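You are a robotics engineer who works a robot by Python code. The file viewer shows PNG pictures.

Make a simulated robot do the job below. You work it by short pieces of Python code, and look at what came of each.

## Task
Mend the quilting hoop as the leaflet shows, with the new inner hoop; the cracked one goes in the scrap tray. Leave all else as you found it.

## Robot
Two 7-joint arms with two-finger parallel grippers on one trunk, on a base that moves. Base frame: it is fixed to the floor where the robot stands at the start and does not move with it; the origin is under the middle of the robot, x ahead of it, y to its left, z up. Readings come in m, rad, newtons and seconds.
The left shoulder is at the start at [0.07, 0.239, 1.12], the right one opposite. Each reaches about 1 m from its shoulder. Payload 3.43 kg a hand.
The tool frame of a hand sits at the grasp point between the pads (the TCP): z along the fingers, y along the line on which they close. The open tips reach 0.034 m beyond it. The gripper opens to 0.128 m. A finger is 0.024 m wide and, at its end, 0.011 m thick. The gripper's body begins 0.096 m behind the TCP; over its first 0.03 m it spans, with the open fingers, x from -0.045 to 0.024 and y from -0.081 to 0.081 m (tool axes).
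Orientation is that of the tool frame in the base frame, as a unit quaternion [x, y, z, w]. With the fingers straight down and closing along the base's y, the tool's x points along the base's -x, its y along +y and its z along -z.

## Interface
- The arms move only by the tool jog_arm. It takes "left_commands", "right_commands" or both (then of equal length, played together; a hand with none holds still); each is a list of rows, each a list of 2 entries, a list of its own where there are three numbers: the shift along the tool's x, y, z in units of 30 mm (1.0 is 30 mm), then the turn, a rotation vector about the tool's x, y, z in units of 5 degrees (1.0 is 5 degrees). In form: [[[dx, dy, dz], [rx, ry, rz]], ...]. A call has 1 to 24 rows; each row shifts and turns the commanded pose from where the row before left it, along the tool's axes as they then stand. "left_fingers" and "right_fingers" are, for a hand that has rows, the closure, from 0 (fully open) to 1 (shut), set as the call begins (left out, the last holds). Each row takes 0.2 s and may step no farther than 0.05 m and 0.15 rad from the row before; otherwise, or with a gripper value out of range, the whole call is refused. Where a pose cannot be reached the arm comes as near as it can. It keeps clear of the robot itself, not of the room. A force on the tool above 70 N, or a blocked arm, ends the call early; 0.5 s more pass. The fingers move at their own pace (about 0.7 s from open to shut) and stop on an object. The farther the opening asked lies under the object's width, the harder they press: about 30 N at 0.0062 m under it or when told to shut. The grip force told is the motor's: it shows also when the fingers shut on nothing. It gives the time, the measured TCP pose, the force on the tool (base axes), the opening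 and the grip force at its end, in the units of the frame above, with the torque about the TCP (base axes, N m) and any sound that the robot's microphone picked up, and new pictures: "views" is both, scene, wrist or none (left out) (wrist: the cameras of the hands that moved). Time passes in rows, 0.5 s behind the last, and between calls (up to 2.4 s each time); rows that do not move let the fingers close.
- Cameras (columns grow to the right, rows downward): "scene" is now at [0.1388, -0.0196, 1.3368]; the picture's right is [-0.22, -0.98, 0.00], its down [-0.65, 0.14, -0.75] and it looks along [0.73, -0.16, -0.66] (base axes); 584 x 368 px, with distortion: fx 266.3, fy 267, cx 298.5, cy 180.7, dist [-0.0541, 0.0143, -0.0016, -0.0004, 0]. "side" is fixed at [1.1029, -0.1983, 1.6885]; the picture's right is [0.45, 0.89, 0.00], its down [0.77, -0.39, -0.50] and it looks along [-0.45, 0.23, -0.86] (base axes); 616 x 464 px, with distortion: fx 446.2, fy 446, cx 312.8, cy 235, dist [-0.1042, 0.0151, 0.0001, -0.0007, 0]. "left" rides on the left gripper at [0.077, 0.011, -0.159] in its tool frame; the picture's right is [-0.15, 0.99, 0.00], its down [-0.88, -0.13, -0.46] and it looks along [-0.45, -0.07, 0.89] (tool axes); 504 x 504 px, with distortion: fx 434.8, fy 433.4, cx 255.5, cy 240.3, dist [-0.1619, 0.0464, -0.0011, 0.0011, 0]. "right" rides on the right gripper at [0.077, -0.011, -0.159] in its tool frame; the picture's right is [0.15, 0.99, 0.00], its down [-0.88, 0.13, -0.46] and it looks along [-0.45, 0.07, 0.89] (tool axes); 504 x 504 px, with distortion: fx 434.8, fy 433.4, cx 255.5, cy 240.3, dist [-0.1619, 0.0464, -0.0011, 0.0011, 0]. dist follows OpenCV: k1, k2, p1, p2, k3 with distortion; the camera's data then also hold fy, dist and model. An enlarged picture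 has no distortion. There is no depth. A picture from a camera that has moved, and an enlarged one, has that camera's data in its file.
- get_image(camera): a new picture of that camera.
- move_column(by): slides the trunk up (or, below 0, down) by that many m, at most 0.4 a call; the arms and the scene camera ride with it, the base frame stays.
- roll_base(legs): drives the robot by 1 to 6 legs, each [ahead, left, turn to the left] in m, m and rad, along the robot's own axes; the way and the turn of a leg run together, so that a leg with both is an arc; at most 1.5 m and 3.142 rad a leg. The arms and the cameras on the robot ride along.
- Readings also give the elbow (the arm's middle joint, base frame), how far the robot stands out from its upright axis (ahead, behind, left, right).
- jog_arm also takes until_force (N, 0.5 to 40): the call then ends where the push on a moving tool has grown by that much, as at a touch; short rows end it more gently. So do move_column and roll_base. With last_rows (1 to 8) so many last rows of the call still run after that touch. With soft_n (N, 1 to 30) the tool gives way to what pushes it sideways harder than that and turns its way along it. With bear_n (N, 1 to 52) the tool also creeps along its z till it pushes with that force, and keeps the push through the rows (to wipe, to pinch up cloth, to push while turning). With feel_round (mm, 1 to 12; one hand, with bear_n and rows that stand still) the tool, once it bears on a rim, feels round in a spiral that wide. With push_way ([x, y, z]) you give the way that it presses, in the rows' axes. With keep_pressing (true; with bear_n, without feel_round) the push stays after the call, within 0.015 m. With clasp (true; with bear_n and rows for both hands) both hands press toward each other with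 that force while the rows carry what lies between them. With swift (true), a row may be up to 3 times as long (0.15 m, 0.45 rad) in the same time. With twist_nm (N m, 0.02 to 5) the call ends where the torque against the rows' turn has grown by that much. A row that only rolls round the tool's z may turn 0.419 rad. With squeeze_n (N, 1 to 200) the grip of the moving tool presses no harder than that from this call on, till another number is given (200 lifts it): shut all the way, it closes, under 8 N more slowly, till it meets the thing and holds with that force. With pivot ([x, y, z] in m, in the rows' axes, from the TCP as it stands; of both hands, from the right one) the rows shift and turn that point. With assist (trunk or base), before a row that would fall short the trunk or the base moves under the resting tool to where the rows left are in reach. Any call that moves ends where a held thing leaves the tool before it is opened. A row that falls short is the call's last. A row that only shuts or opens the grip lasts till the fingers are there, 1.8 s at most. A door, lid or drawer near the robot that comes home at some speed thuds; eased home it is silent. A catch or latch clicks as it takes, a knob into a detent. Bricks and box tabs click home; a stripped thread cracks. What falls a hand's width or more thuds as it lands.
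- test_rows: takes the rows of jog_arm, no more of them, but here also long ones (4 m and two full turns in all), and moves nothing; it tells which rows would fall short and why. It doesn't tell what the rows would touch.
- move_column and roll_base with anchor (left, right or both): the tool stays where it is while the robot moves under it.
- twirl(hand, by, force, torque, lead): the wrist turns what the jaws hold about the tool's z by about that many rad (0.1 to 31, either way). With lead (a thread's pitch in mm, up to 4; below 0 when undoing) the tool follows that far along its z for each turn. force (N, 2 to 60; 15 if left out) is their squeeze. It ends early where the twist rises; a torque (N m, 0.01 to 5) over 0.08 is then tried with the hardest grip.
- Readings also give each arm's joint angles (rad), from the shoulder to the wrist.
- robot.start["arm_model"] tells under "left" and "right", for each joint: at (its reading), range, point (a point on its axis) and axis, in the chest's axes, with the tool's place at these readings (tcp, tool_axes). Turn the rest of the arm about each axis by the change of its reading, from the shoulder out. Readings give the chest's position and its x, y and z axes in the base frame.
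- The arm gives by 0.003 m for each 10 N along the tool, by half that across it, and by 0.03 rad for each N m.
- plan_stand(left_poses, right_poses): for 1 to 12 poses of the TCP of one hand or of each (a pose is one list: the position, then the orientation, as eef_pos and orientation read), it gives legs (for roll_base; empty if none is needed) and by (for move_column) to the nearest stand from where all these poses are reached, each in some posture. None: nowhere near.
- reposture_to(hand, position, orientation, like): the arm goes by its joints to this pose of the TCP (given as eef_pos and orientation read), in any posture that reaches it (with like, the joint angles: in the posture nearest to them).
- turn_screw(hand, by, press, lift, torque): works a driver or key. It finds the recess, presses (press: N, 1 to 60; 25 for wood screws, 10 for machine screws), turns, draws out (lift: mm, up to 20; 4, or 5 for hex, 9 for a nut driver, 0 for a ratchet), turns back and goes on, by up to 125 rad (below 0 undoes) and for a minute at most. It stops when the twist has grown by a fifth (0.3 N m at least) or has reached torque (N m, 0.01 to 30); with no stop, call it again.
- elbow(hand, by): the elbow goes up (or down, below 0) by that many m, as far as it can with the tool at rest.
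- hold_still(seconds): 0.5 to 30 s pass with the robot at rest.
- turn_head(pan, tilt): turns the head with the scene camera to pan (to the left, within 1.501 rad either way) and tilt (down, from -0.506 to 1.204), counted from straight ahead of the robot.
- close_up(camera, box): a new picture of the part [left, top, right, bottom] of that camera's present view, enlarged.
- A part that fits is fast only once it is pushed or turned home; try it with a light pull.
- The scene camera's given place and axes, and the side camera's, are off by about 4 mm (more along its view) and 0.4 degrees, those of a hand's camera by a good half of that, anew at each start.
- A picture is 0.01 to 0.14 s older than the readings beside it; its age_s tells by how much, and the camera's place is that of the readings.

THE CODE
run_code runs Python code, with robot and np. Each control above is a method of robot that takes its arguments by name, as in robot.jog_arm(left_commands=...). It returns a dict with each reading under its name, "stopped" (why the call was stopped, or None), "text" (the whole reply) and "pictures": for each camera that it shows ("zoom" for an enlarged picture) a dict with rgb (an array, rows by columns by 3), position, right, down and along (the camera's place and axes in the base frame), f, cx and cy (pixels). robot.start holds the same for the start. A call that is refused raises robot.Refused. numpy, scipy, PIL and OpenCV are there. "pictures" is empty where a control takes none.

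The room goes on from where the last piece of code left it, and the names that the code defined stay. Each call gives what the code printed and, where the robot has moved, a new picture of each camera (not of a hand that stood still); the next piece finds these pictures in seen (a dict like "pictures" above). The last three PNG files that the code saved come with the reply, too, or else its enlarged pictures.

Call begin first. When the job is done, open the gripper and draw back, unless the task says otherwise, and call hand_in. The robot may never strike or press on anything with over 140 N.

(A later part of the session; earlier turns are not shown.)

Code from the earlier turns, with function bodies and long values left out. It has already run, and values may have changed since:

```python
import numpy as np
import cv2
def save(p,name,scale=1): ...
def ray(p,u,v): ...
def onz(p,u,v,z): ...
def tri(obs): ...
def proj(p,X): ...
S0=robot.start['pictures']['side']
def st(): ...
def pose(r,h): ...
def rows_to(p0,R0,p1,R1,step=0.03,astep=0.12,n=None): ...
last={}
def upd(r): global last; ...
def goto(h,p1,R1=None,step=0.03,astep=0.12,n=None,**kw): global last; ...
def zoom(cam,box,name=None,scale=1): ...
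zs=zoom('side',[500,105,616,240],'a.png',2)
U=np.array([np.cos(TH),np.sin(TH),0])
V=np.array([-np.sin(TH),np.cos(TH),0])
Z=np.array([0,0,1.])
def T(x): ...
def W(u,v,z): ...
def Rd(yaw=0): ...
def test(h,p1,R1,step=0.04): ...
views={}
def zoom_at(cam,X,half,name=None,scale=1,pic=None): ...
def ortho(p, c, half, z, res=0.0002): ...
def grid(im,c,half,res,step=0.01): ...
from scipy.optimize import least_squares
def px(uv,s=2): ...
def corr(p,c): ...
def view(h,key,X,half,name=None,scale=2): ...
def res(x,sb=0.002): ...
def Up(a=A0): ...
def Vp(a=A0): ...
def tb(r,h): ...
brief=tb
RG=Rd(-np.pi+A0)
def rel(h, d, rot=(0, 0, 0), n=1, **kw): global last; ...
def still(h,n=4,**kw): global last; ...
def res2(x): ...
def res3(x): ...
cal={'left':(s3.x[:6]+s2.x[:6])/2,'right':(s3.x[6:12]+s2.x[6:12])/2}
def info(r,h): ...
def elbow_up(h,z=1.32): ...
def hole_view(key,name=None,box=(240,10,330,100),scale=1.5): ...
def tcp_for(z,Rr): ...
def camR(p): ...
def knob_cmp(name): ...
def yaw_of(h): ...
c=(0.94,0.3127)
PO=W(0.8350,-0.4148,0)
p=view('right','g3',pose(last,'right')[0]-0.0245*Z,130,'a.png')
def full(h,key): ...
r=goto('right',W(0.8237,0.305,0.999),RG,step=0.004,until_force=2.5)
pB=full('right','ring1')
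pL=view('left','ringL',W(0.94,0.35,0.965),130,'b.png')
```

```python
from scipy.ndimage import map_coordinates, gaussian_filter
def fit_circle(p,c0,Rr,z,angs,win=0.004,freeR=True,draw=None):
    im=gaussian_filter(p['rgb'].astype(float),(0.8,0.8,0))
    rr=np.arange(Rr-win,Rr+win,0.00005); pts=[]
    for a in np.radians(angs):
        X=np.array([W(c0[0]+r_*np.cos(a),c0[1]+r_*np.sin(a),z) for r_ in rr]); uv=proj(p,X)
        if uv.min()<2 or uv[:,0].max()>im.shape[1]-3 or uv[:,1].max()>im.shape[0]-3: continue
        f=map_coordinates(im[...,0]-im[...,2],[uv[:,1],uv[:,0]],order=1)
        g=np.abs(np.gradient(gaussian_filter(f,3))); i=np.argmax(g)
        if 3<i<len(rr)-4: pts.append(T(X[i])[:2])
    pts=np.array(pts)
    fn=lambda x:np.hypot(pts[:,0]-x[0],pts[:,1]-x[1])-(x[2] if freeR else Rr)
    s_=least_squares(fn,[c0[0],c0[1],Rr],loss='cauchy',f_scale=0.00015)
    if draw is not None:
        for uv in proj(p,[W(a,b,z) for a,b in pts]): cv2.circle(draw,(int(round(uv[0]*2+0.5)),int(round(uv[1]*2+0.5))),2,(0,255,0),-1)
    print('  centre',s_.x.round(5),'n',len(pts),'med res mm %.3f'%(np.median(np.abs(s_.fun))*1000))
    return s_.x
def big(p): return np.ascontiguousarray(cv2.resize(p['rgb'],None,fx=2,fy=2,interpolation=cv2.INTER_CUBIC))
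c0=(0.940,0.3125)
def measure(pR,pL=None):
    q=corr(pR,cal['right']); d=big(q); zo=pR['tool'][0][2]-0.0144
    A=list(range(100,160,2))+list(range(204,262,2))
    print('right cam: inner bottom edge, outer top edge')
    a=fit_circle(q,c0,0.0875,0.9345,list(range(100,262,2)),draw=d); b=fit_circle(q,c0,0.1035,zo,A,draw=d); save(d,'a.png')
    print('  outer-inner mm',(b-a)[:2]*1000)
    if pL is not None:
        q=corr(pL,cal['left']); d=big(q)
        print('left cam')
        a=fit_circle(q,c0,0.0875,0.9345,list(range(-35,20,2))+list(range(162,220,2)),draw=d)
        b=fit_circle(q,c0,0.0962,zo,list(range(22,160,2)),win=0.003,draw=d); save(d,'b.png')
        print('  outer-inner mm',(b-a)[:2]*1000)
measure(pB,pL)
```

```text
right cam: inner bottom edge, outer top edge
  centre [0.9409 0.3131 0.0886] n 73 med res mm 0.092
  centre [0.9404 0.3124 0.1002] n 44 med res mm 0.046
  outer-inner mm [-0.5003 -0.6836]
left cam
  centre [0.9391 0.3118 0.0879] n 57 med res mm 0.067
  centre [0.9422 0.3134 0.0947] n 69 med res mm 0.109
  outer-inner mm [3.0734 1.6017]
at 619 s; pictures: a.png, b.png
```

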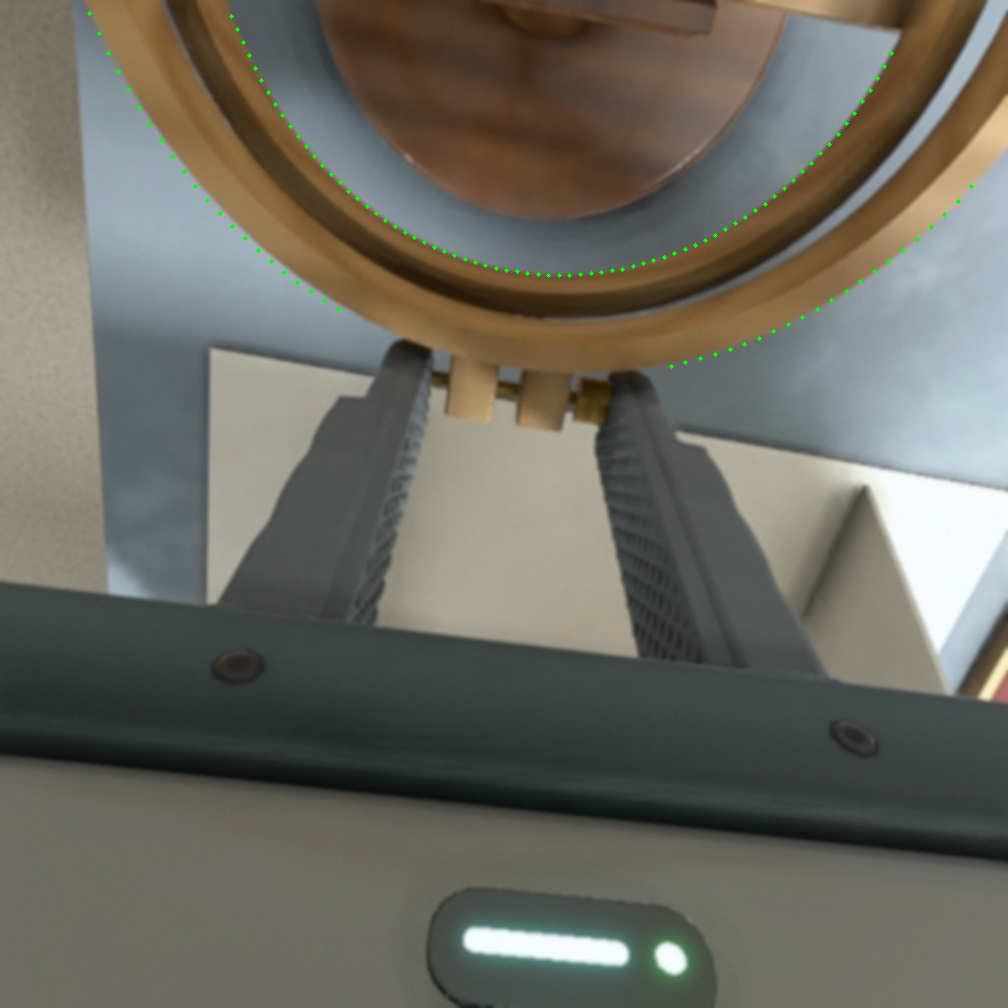

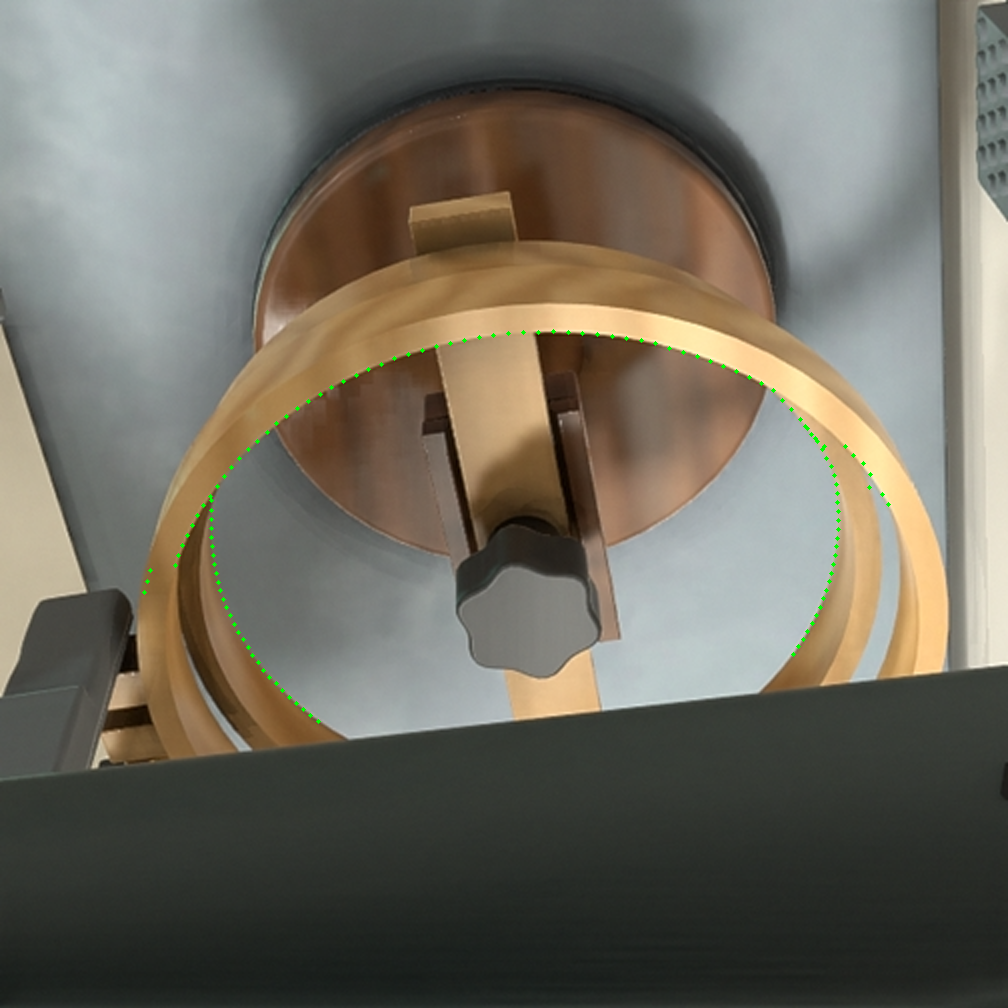

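```python
r=rel('right',-0.0027*U+0.0005*V-0.0055*Z,n=8,until_force=2.5)
pB=full('right','ring2'); brief(last,'right')
pL=view('left','ringL2',W(0.94,0.35,0.965),130)
def measure(pR,pL=None):
    q=corr(pR,cal['right']); d=big(q); zo=pR['tool'][0][2]-0.0144
    A=list(range(100,160,2))+list(range(204,262,2))
    print('right cam: inner bottom edge, outer top edge')
    a=fit_circle(q,c0,0.088,0.9345,list(range(100,262,2)),draw=d); b=fit_circle(q,c0,0.101,zo,A,draw=d); save(d,'a.png')
    print('  outer-inner mm',(b-a)[:2]*1000)
    if pL is not None:
        q=corr(pL,cal['left']); d=big(q)
        print('left cam')
        a=fit_circle(q,c0,0.088,0.9345,list(range(-35,10,2))+list(range(170,220,2)),draw=d)
        b=fit_circle(q,c0,0.095,zo,list(range(40,140,2)),win=0.003,draw=d)
        b2=fit_circle(q,c0,0.102,zo,list(range(-15,15,1))+list(range(155,170,1)),win=0.003,draw=d); save(d,'b.png')
        print('  outer-inner mm',(b-a)[:2]*1000,(b2-a)[:2]*1000)
measure(pB,pL)
zoom('side',[500,95,616,230],'c.png',2);
```

```text
right uvz [0.8221 0.3055 0.9939] yaw -3.1004 lean [-0.0017  0.0023] F [-0.9  0.7 -1.3] T [-0.01  0.09 -0.02] w 0.0451 gf 28.8 stop: None
right uvz [0.8221 0.3055 0.9938] yaw -3.0984 lean [-0.0014  0.0042] F [-0.2 -0.8 -0.6] T [-0.02  0.07  0.  ] w 0.0451 gf 29.2 stop: None
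right cam: inner bottom edge, outer top edge
  centre [0.9414 0.3136 0.0885] n 72 med res mm 0.073
  centre [0.9406 0.3136 0.1017] n 43 med res mm 0.062
  outer-inner mm [-0.8549 -0.0557]
left cam
  centre [0.9391 0.3118 0.0879] n 48 med res mm 0.068
  centre [0.9397 0.3149 0.0938] n 50 med res mm 0.116
  centre [0.9394 0.3147 0.1019] n 45 med res mm 0.074
  outer-inner mm [0.5536 3.1369] [0.2745 2.8947]
at 622 s; pictures: scene, right, side, a.png, b.png, c.png
```

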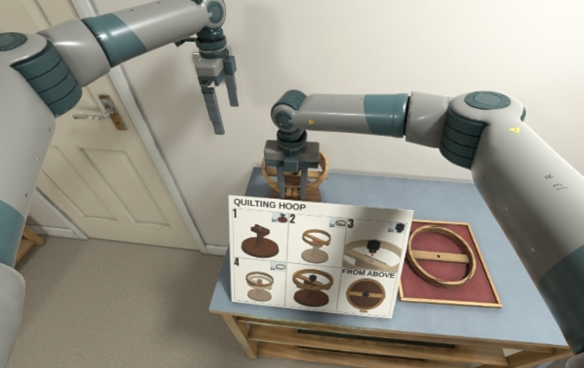

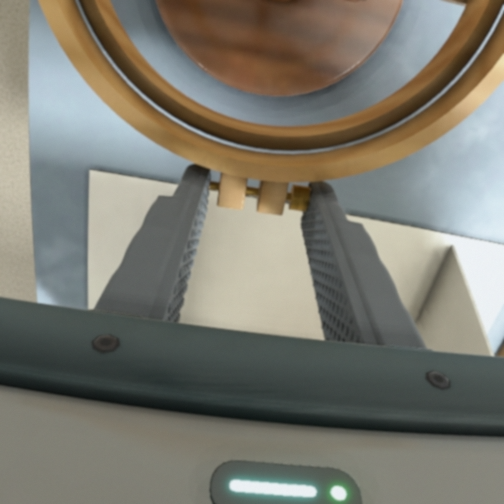

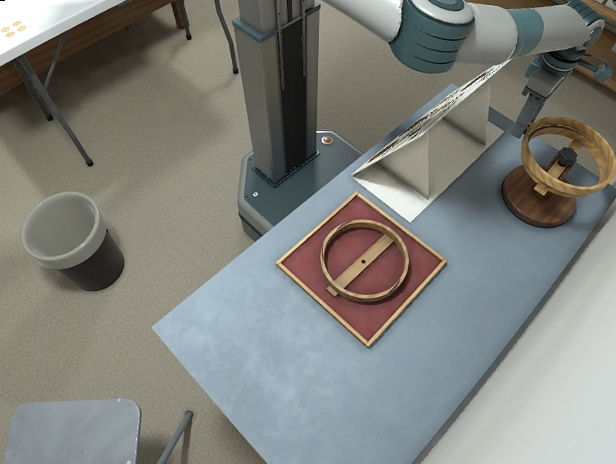

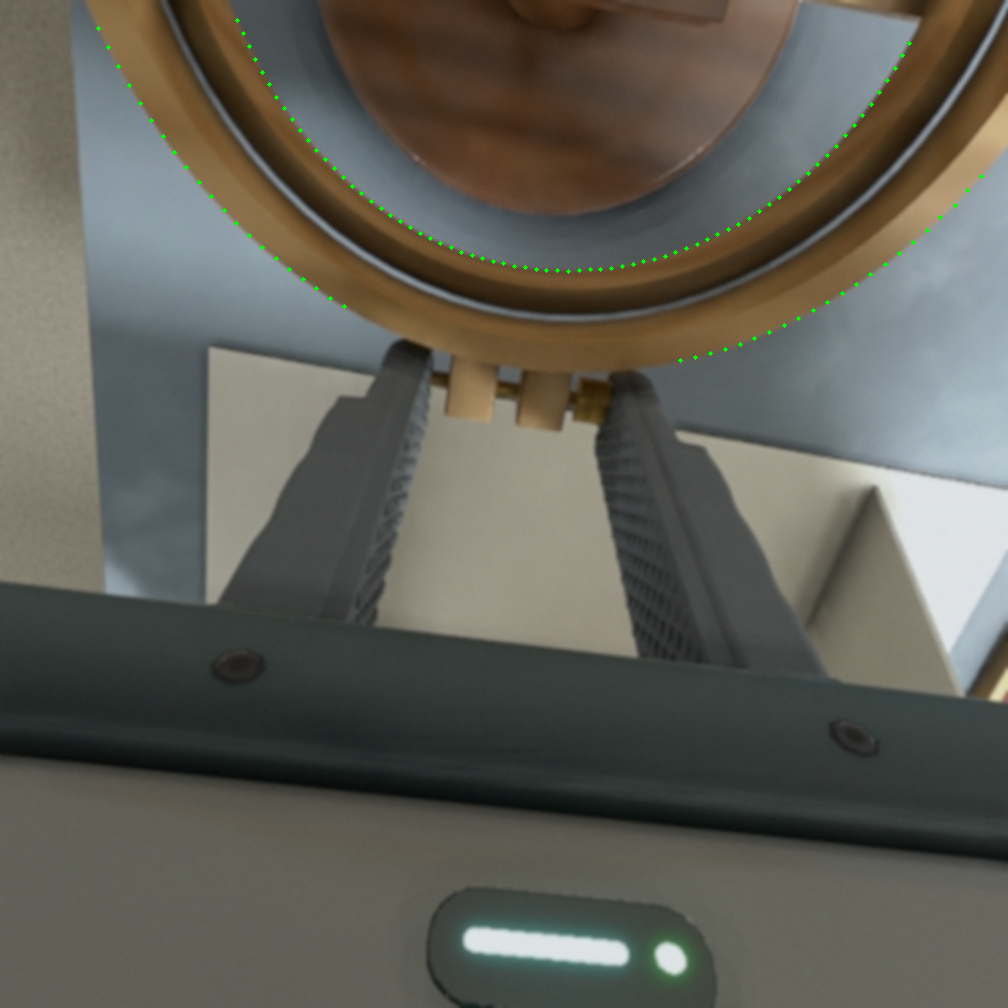

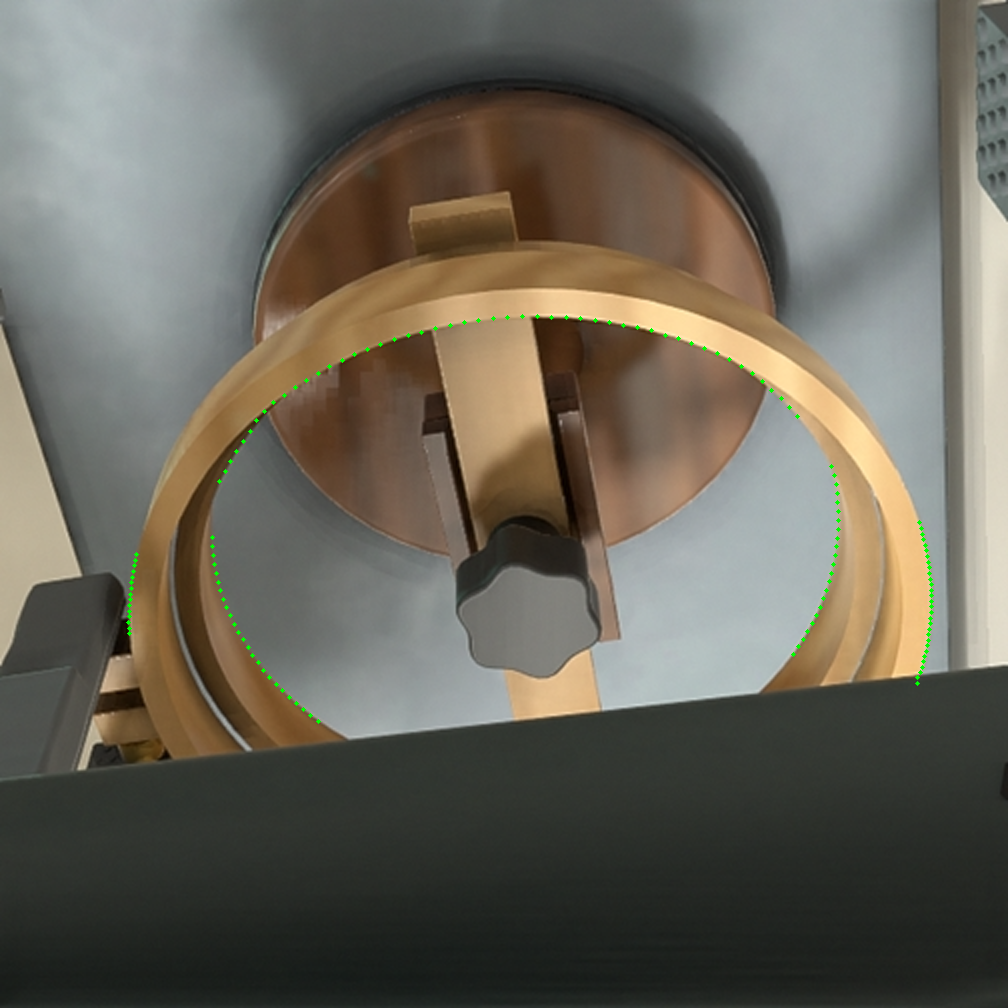

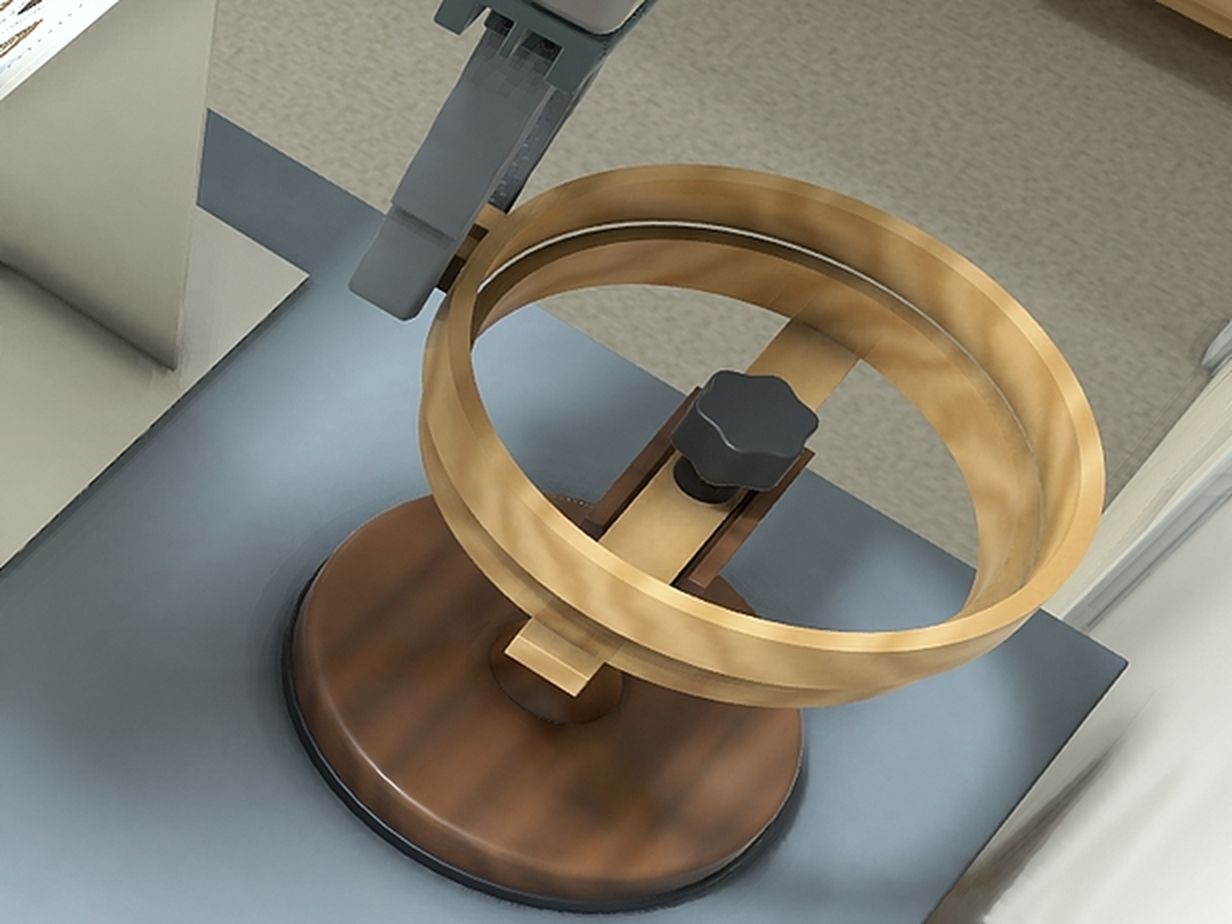

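```python
r=rel('right',-0.006*Z,n=12,until_force=2.5)
r=still('right')
pB=full('right','ring3'); save(pB,'a.png',2)
pL=view('left','ringL3',W(0.94,0.35,0.965),130,'b.png')
zoom('side',[500,95,616,230],'c.png',2);
```

```text
right uvz [0.8219 0.3067 0.9887] yaw -3.0984 lean [-0.0017  0.0023] F [-0.3  0.3 -0.3] T [ 0.03  0.1  -0.03] w 0.0451 gf 29.0 stop: None
right uvz [0.8219 0.3066 0.9888] yaw -3.0984 lean [-0.0014  0.0042] F [ 0.3 -0.2 -0.7] T [-0.01  0.1   0.05] w 0.0451 gf 28.9 stop: None
at 627 s; pictures: scene, right, side, a.png, b.png, c.png
```

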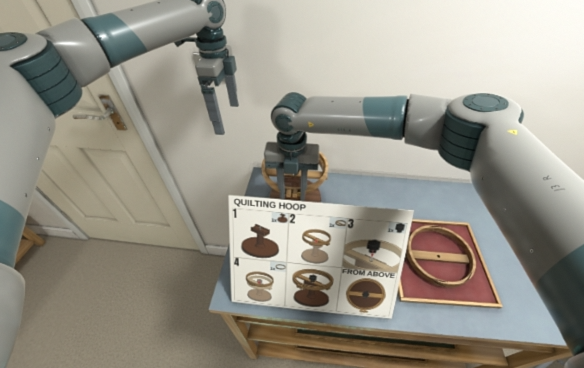

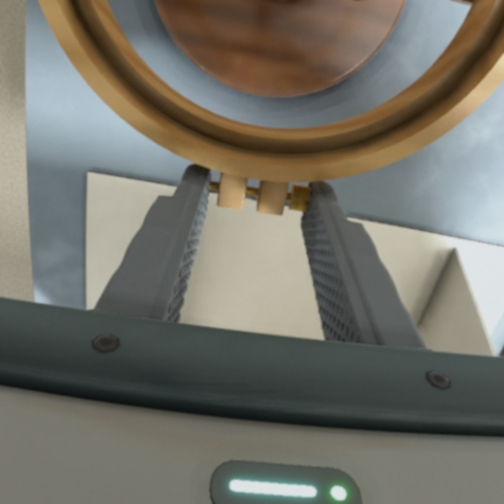

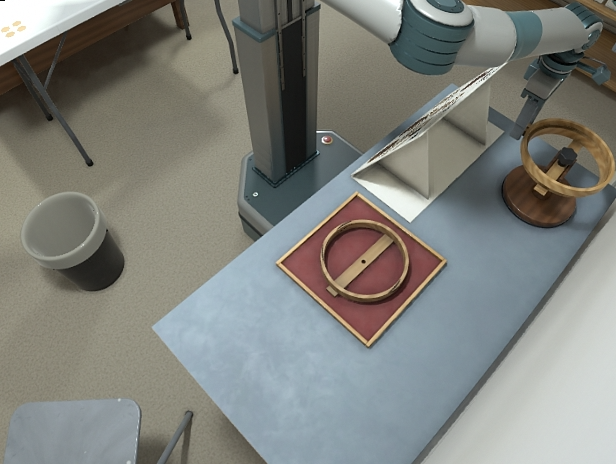

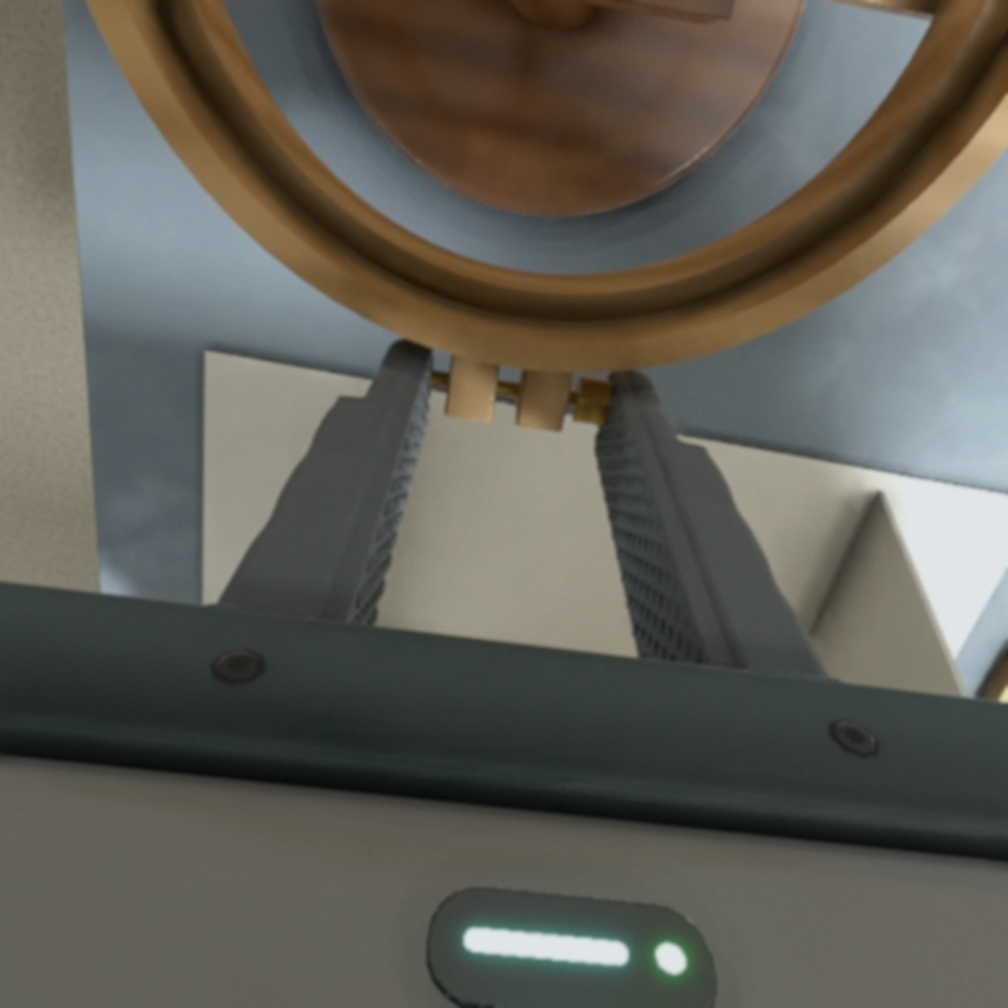

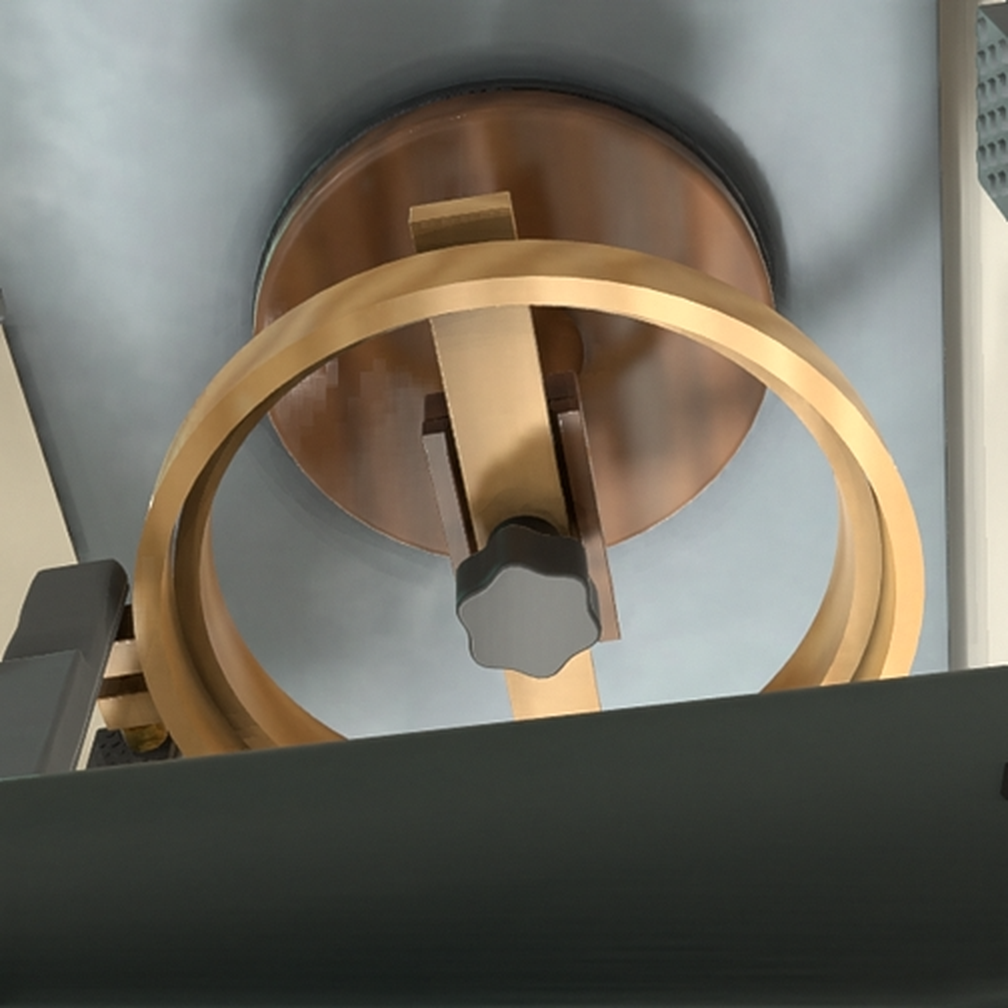

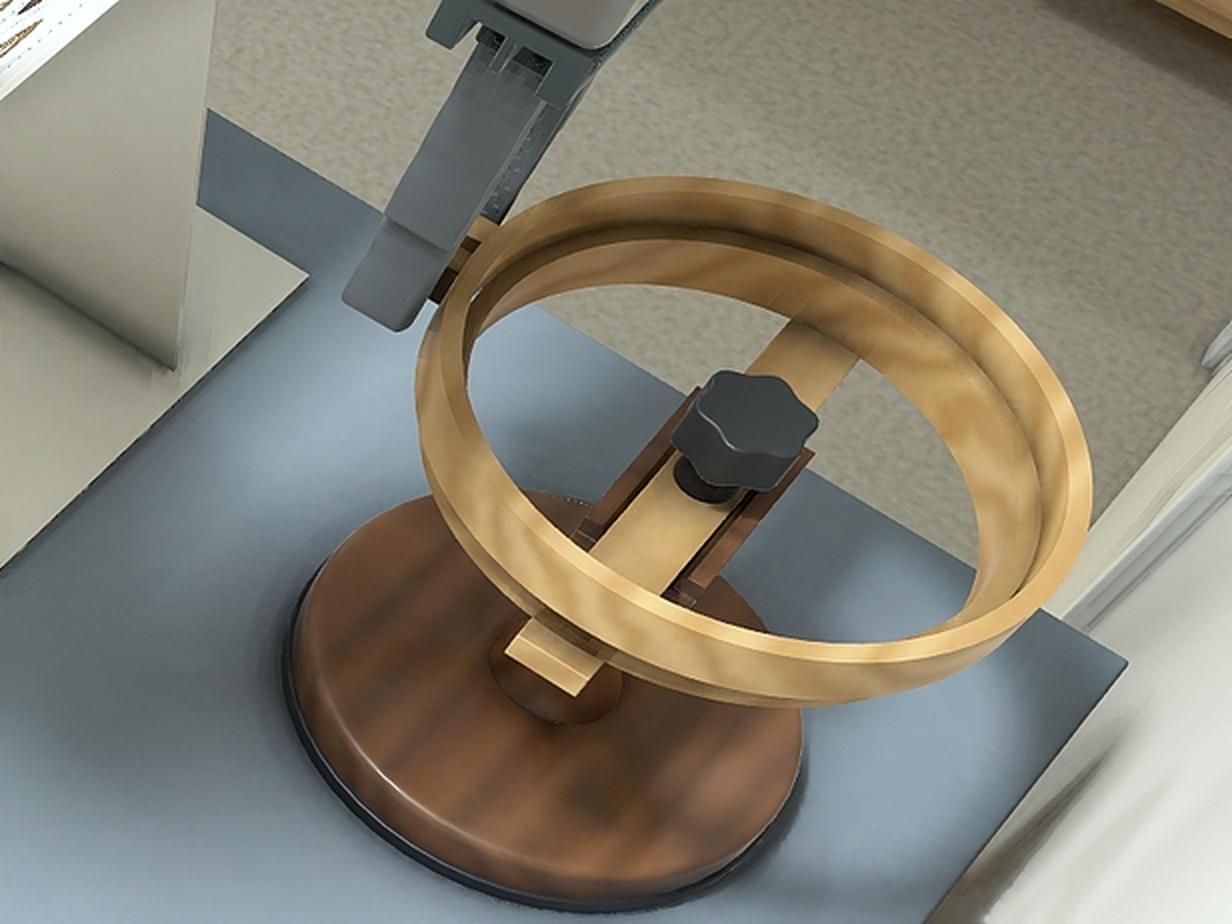

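```python
r=rel('right',-0.022*Z,n=24,until_force=3)
r=still('right')
pL=view('left','ringL4',W(0.94,0.35,0.965),130,'b.png')
zoom('side',[500,105,616,240],'c.png',2);
```

```text
right uvz [0.8224 0.3052 0.9668] yaw -3.0984 lean [0.0042 0.0014] F [ 0.1 -0.   1.1] T [-0.05 -0.1  -0.02] w 0.0451 gf 29.3 stop: None
right uvz [0.8225 0.3052 0.9668] yaw -3.0984 lean [0.0023 0.0017] F [-0.3 -0.5 -0.6] T [-0.04 -0.09  0.02] w 0.0451 gf 29.2 stop: None
at 633 s; pictures: scene, right, side, b.png, c.png
```

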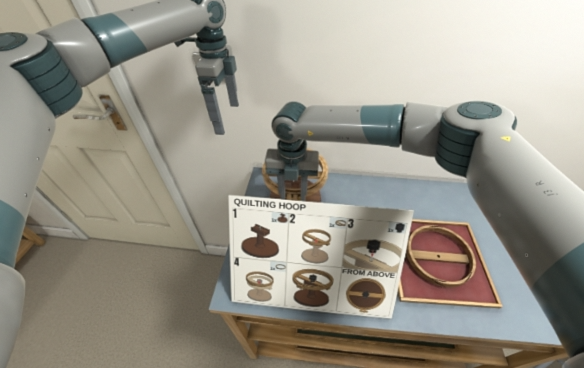

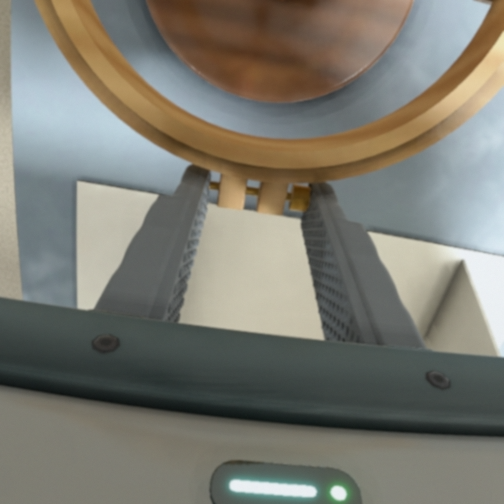

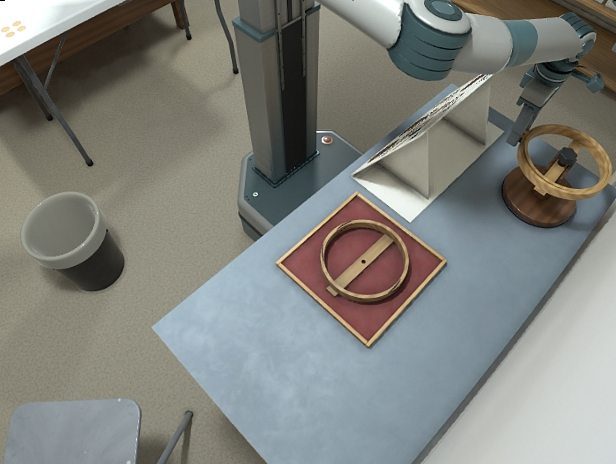

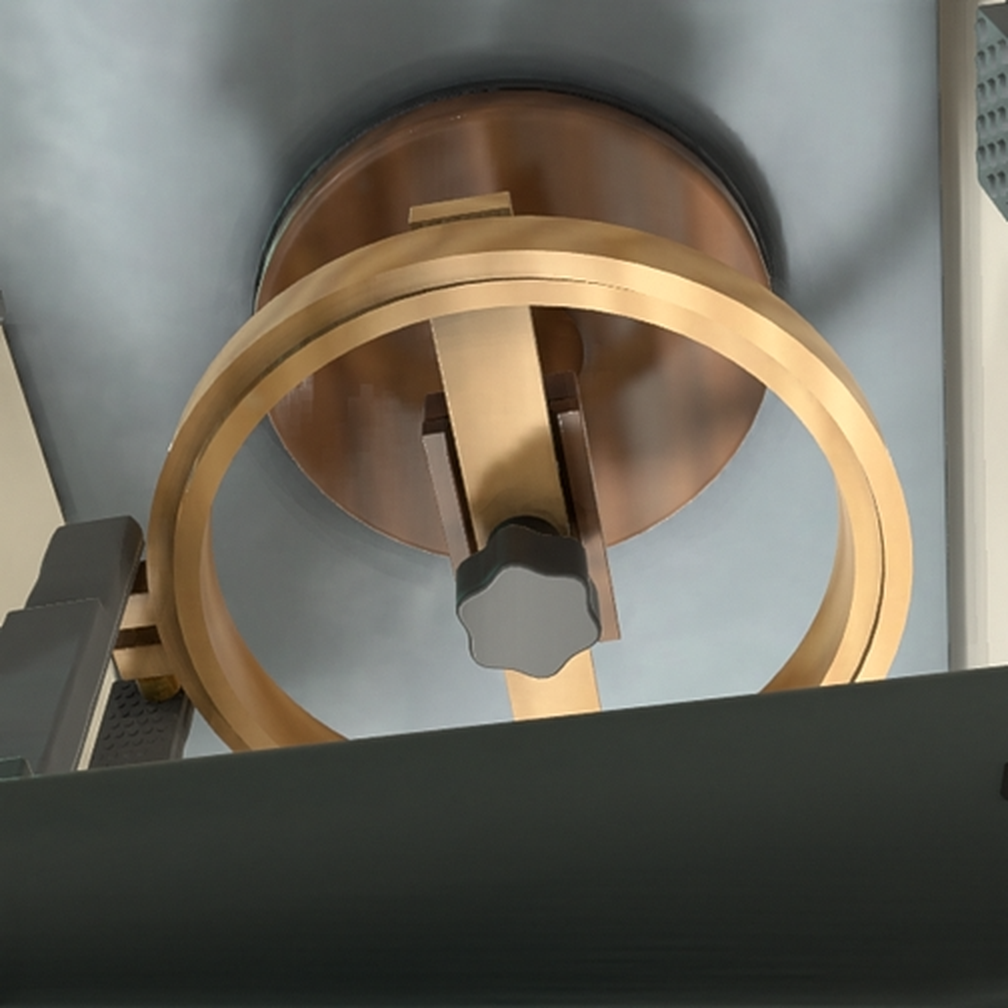

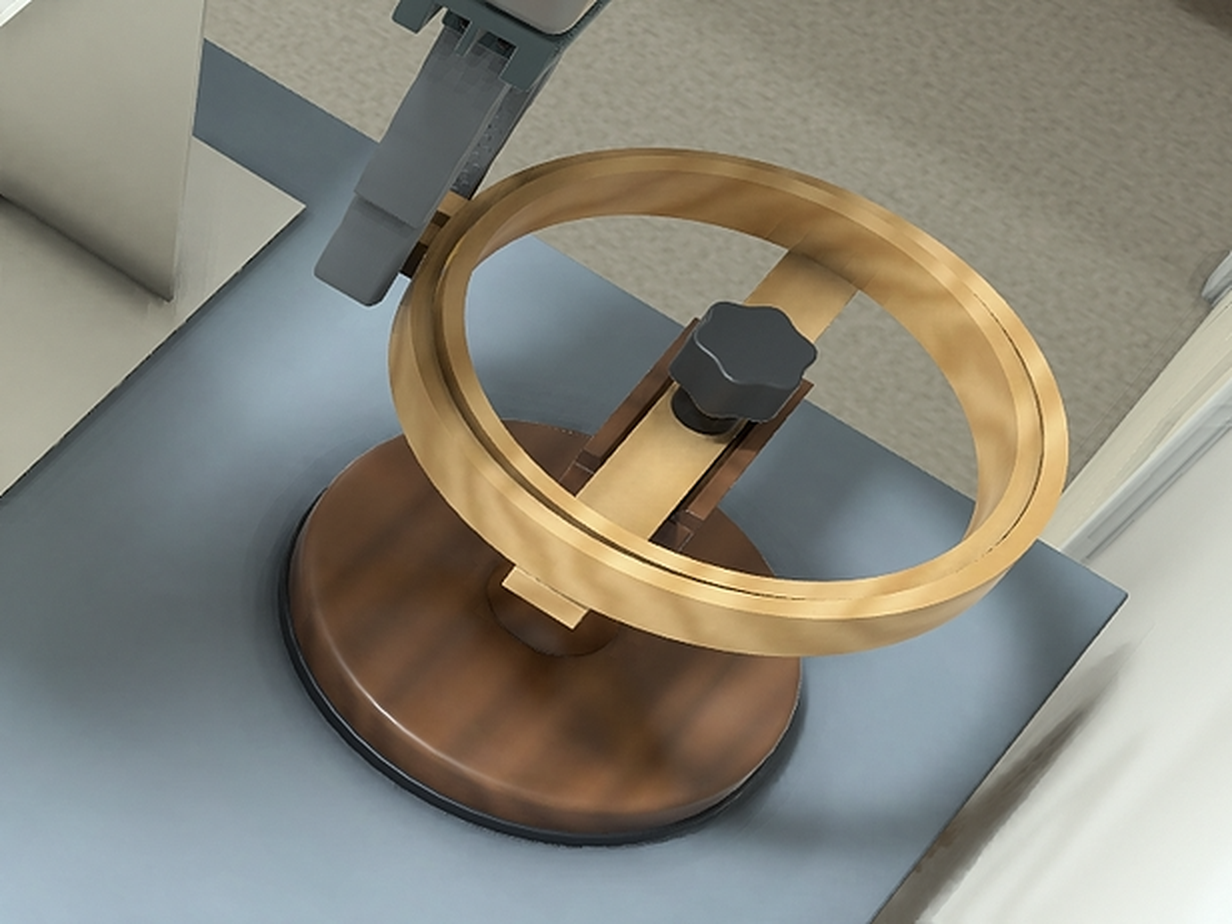

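```python
r=still('right',n=4,right_fingers=1.0,squeeze_n=6)
r=rel('right',0.0028*Z,n=6)
r=still('right',n=5,right_fingers=0.42,squeeze_n=200)
r=rel('right',0.06*Z,n=12,until_force=3)
if not r['stopped']:
    r=rel('right',0.07*Z,n=5)
    r=goto('right',W(0.80,-0.10,1.15),RG)
zf=zoom('side',[500,105,616,240],'c.png',2)
save(np.abs(zf['rgb'].astype(int)-zs['rgb'].astype(int)).clip(0,85).astype(np.uint8)*3,'a.png',2)
pL=view('left','ringL5',W(0.94,0.35,0.965),130,'b.png')
```

```text
right uvz [0.8224 0.3057 0.9667] yaw -3.0984 lean [ 0.002  -0.0003] F [-0.8 -0.7  0.2] T [ 0.03 -0.03  0.01] w 0.0458 gf 7.7 stop: None
right uvz [0.8221 0.3065 0.9686] yaw -3.1004 lean [-0.0003 -0.002 ] F [-0.2 -0.9 -0.1] T [0.04 0.04 0.06] w 0.0458 gf 7.5 stop: None
right uvz [0.8231 0.308  0.9687] yaw -3.1004 lean [-0.0023 -0.0017] F [ 0.2 -0.5  0.3] T [-0.02  0.03 -0.03] w 0.0746 gf 0.0 stop: None
right uvz [0.822  0.3068 1.0291] yaw -3.1004 lean [-0.0023 -0.0017] F [ 0.2  0.4 -0.2] T [-0.02 -0.03 -0.03] w 0.0746 gf 0.0 stop: None
right uvz [0.8233 0.3054 1.0989] yaw -3.1004 lean [-0.0003 -0.002 ] F [-0.8 -0.2 -0.4] T [ 0.01 -0.    0.  ] w 0.0746 gf 0.0 stop: None
right uvz [ 0.7998 -0.1006  1.1493] yaw -3.1004 lean [-0.0034  0.0045] F [ 0.9 -0.3 -0.2] T [0.03 0.01 0.  ] w 0.0746 gf 0.1 stop: None
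at 646 s; pictures: scene, right, side, c.png, a.png, b.png
```

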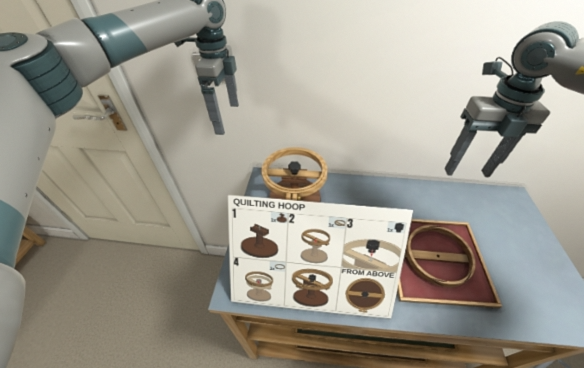

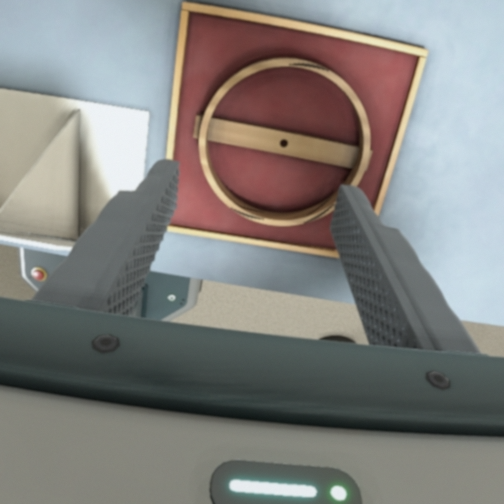

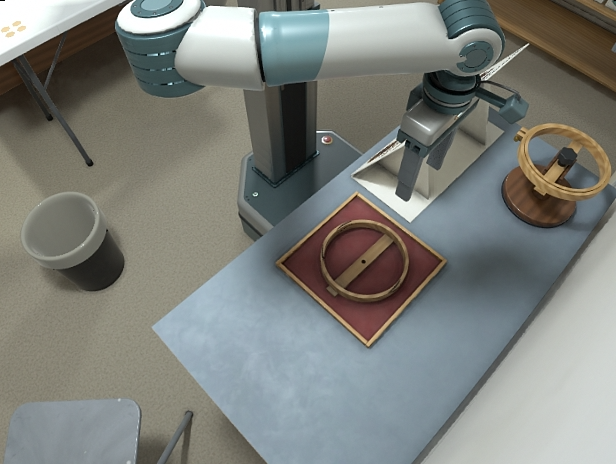

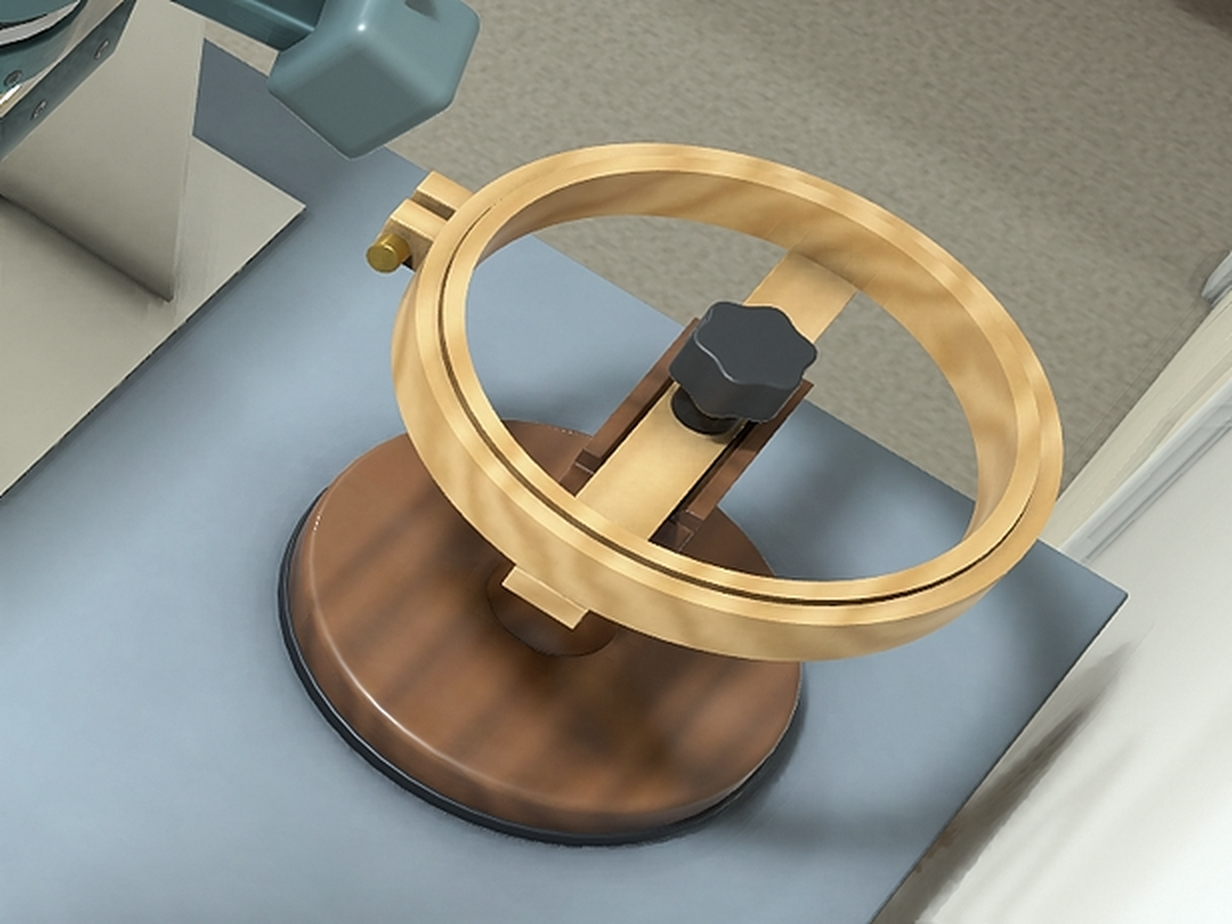

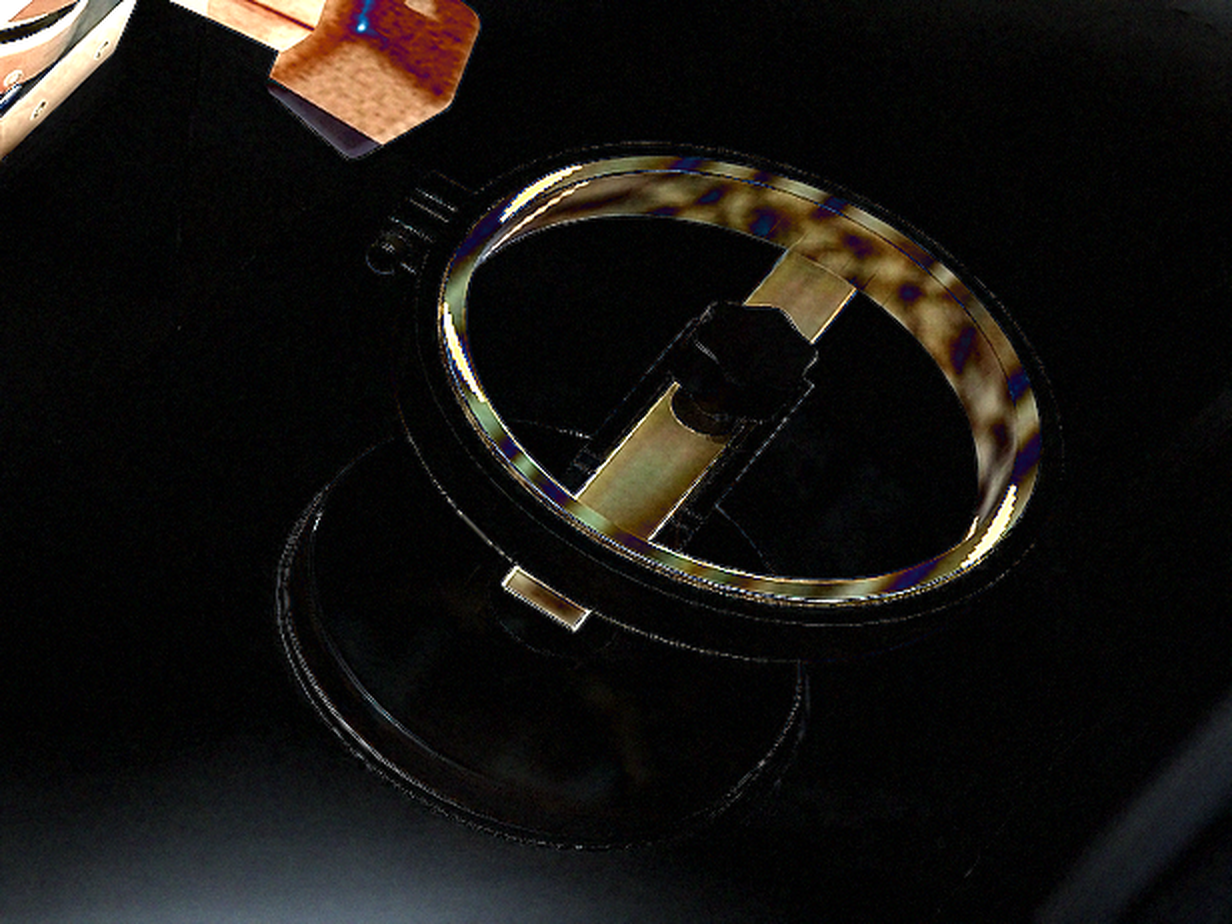

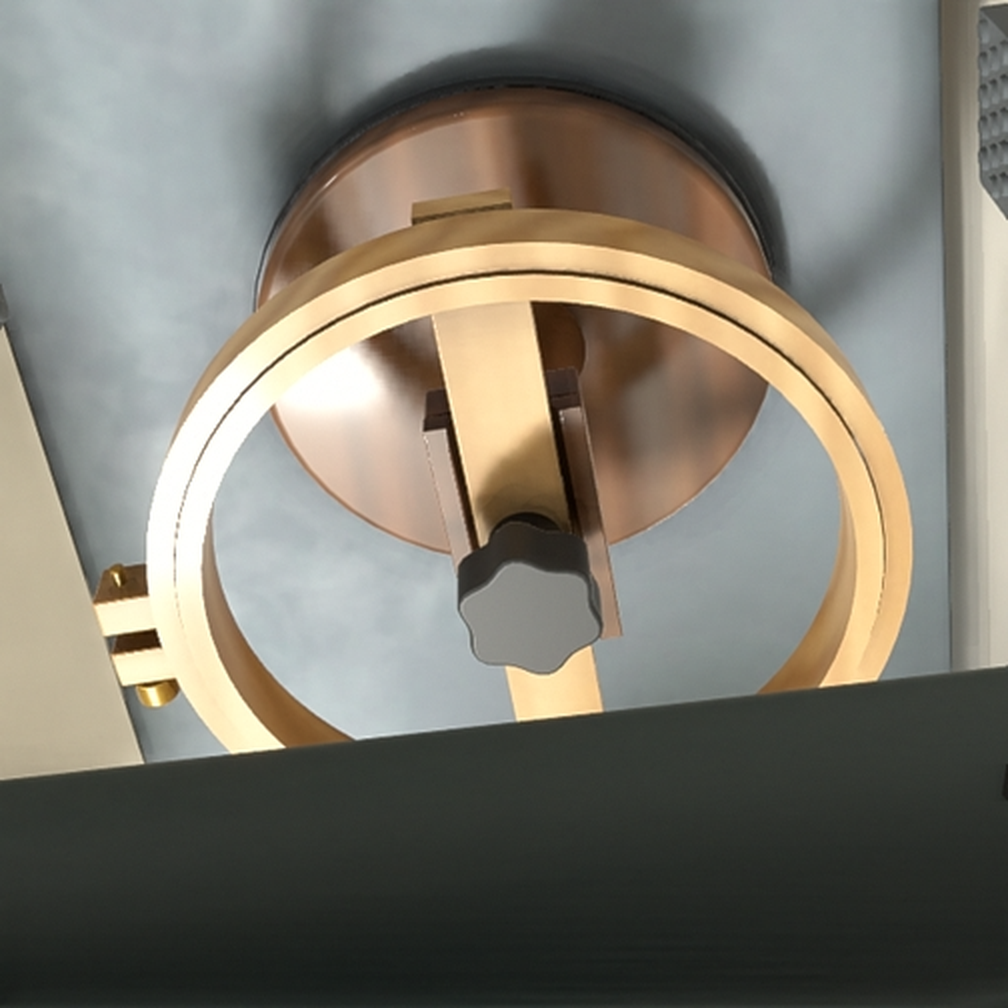

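```python
r=goto('left',W(0.90,0.55,1.22),Rd(-np.pi/2))
r=goto('left',W(0.60,0.68,1.22),Rd(0),left_fingers=0.0)
r=goto('right',W(0.62,-0.28,1.2),Rd(-np.pi/2),right_fingers=0.0)
upd(robot.hold_still(seconds=2))
zoom('side',[500,105,616,240],'a.png',1.5)
zoom('scene',[215,135,520,320],'b.png',2)
sN=robot.get_image(camera='side')['pictures']['side']
save(np.abs(sN['rgb'].astype(int)-S0['rgb'].astype(int)).clip(0,85).astype(np.uint8)*3,'c.png',1.5)
```

```text
left uvz [0.8976 0.5494 1.2197] yaw -1.5698 lean [-0.0016 -0.0012] F [-0.1 -0.9  0.7] T [0.   0.   0.01] w 0.1279 gf 0.1 stop: None
left uvz [0.6013 0.681  1.2172] yaw -0.0055 lean [0.0072 0.0069] F [-0.2  0.7 -0.6] T [ 0.01 -0.01 -0.01] w 0.1279 gf 0.0 stop: None
right uvz [ 0.6202 -0.2805  1.1988] yaw -1.5726 lean [0.0049 0.0035] F [-0.9 -0.4  0.7] T [-0.03  0.01 -0.01] w 0.128 gf 0.2 stop: None
at 656 s; pictures: scene, right, left, side, a.png, b.png, c.png
```

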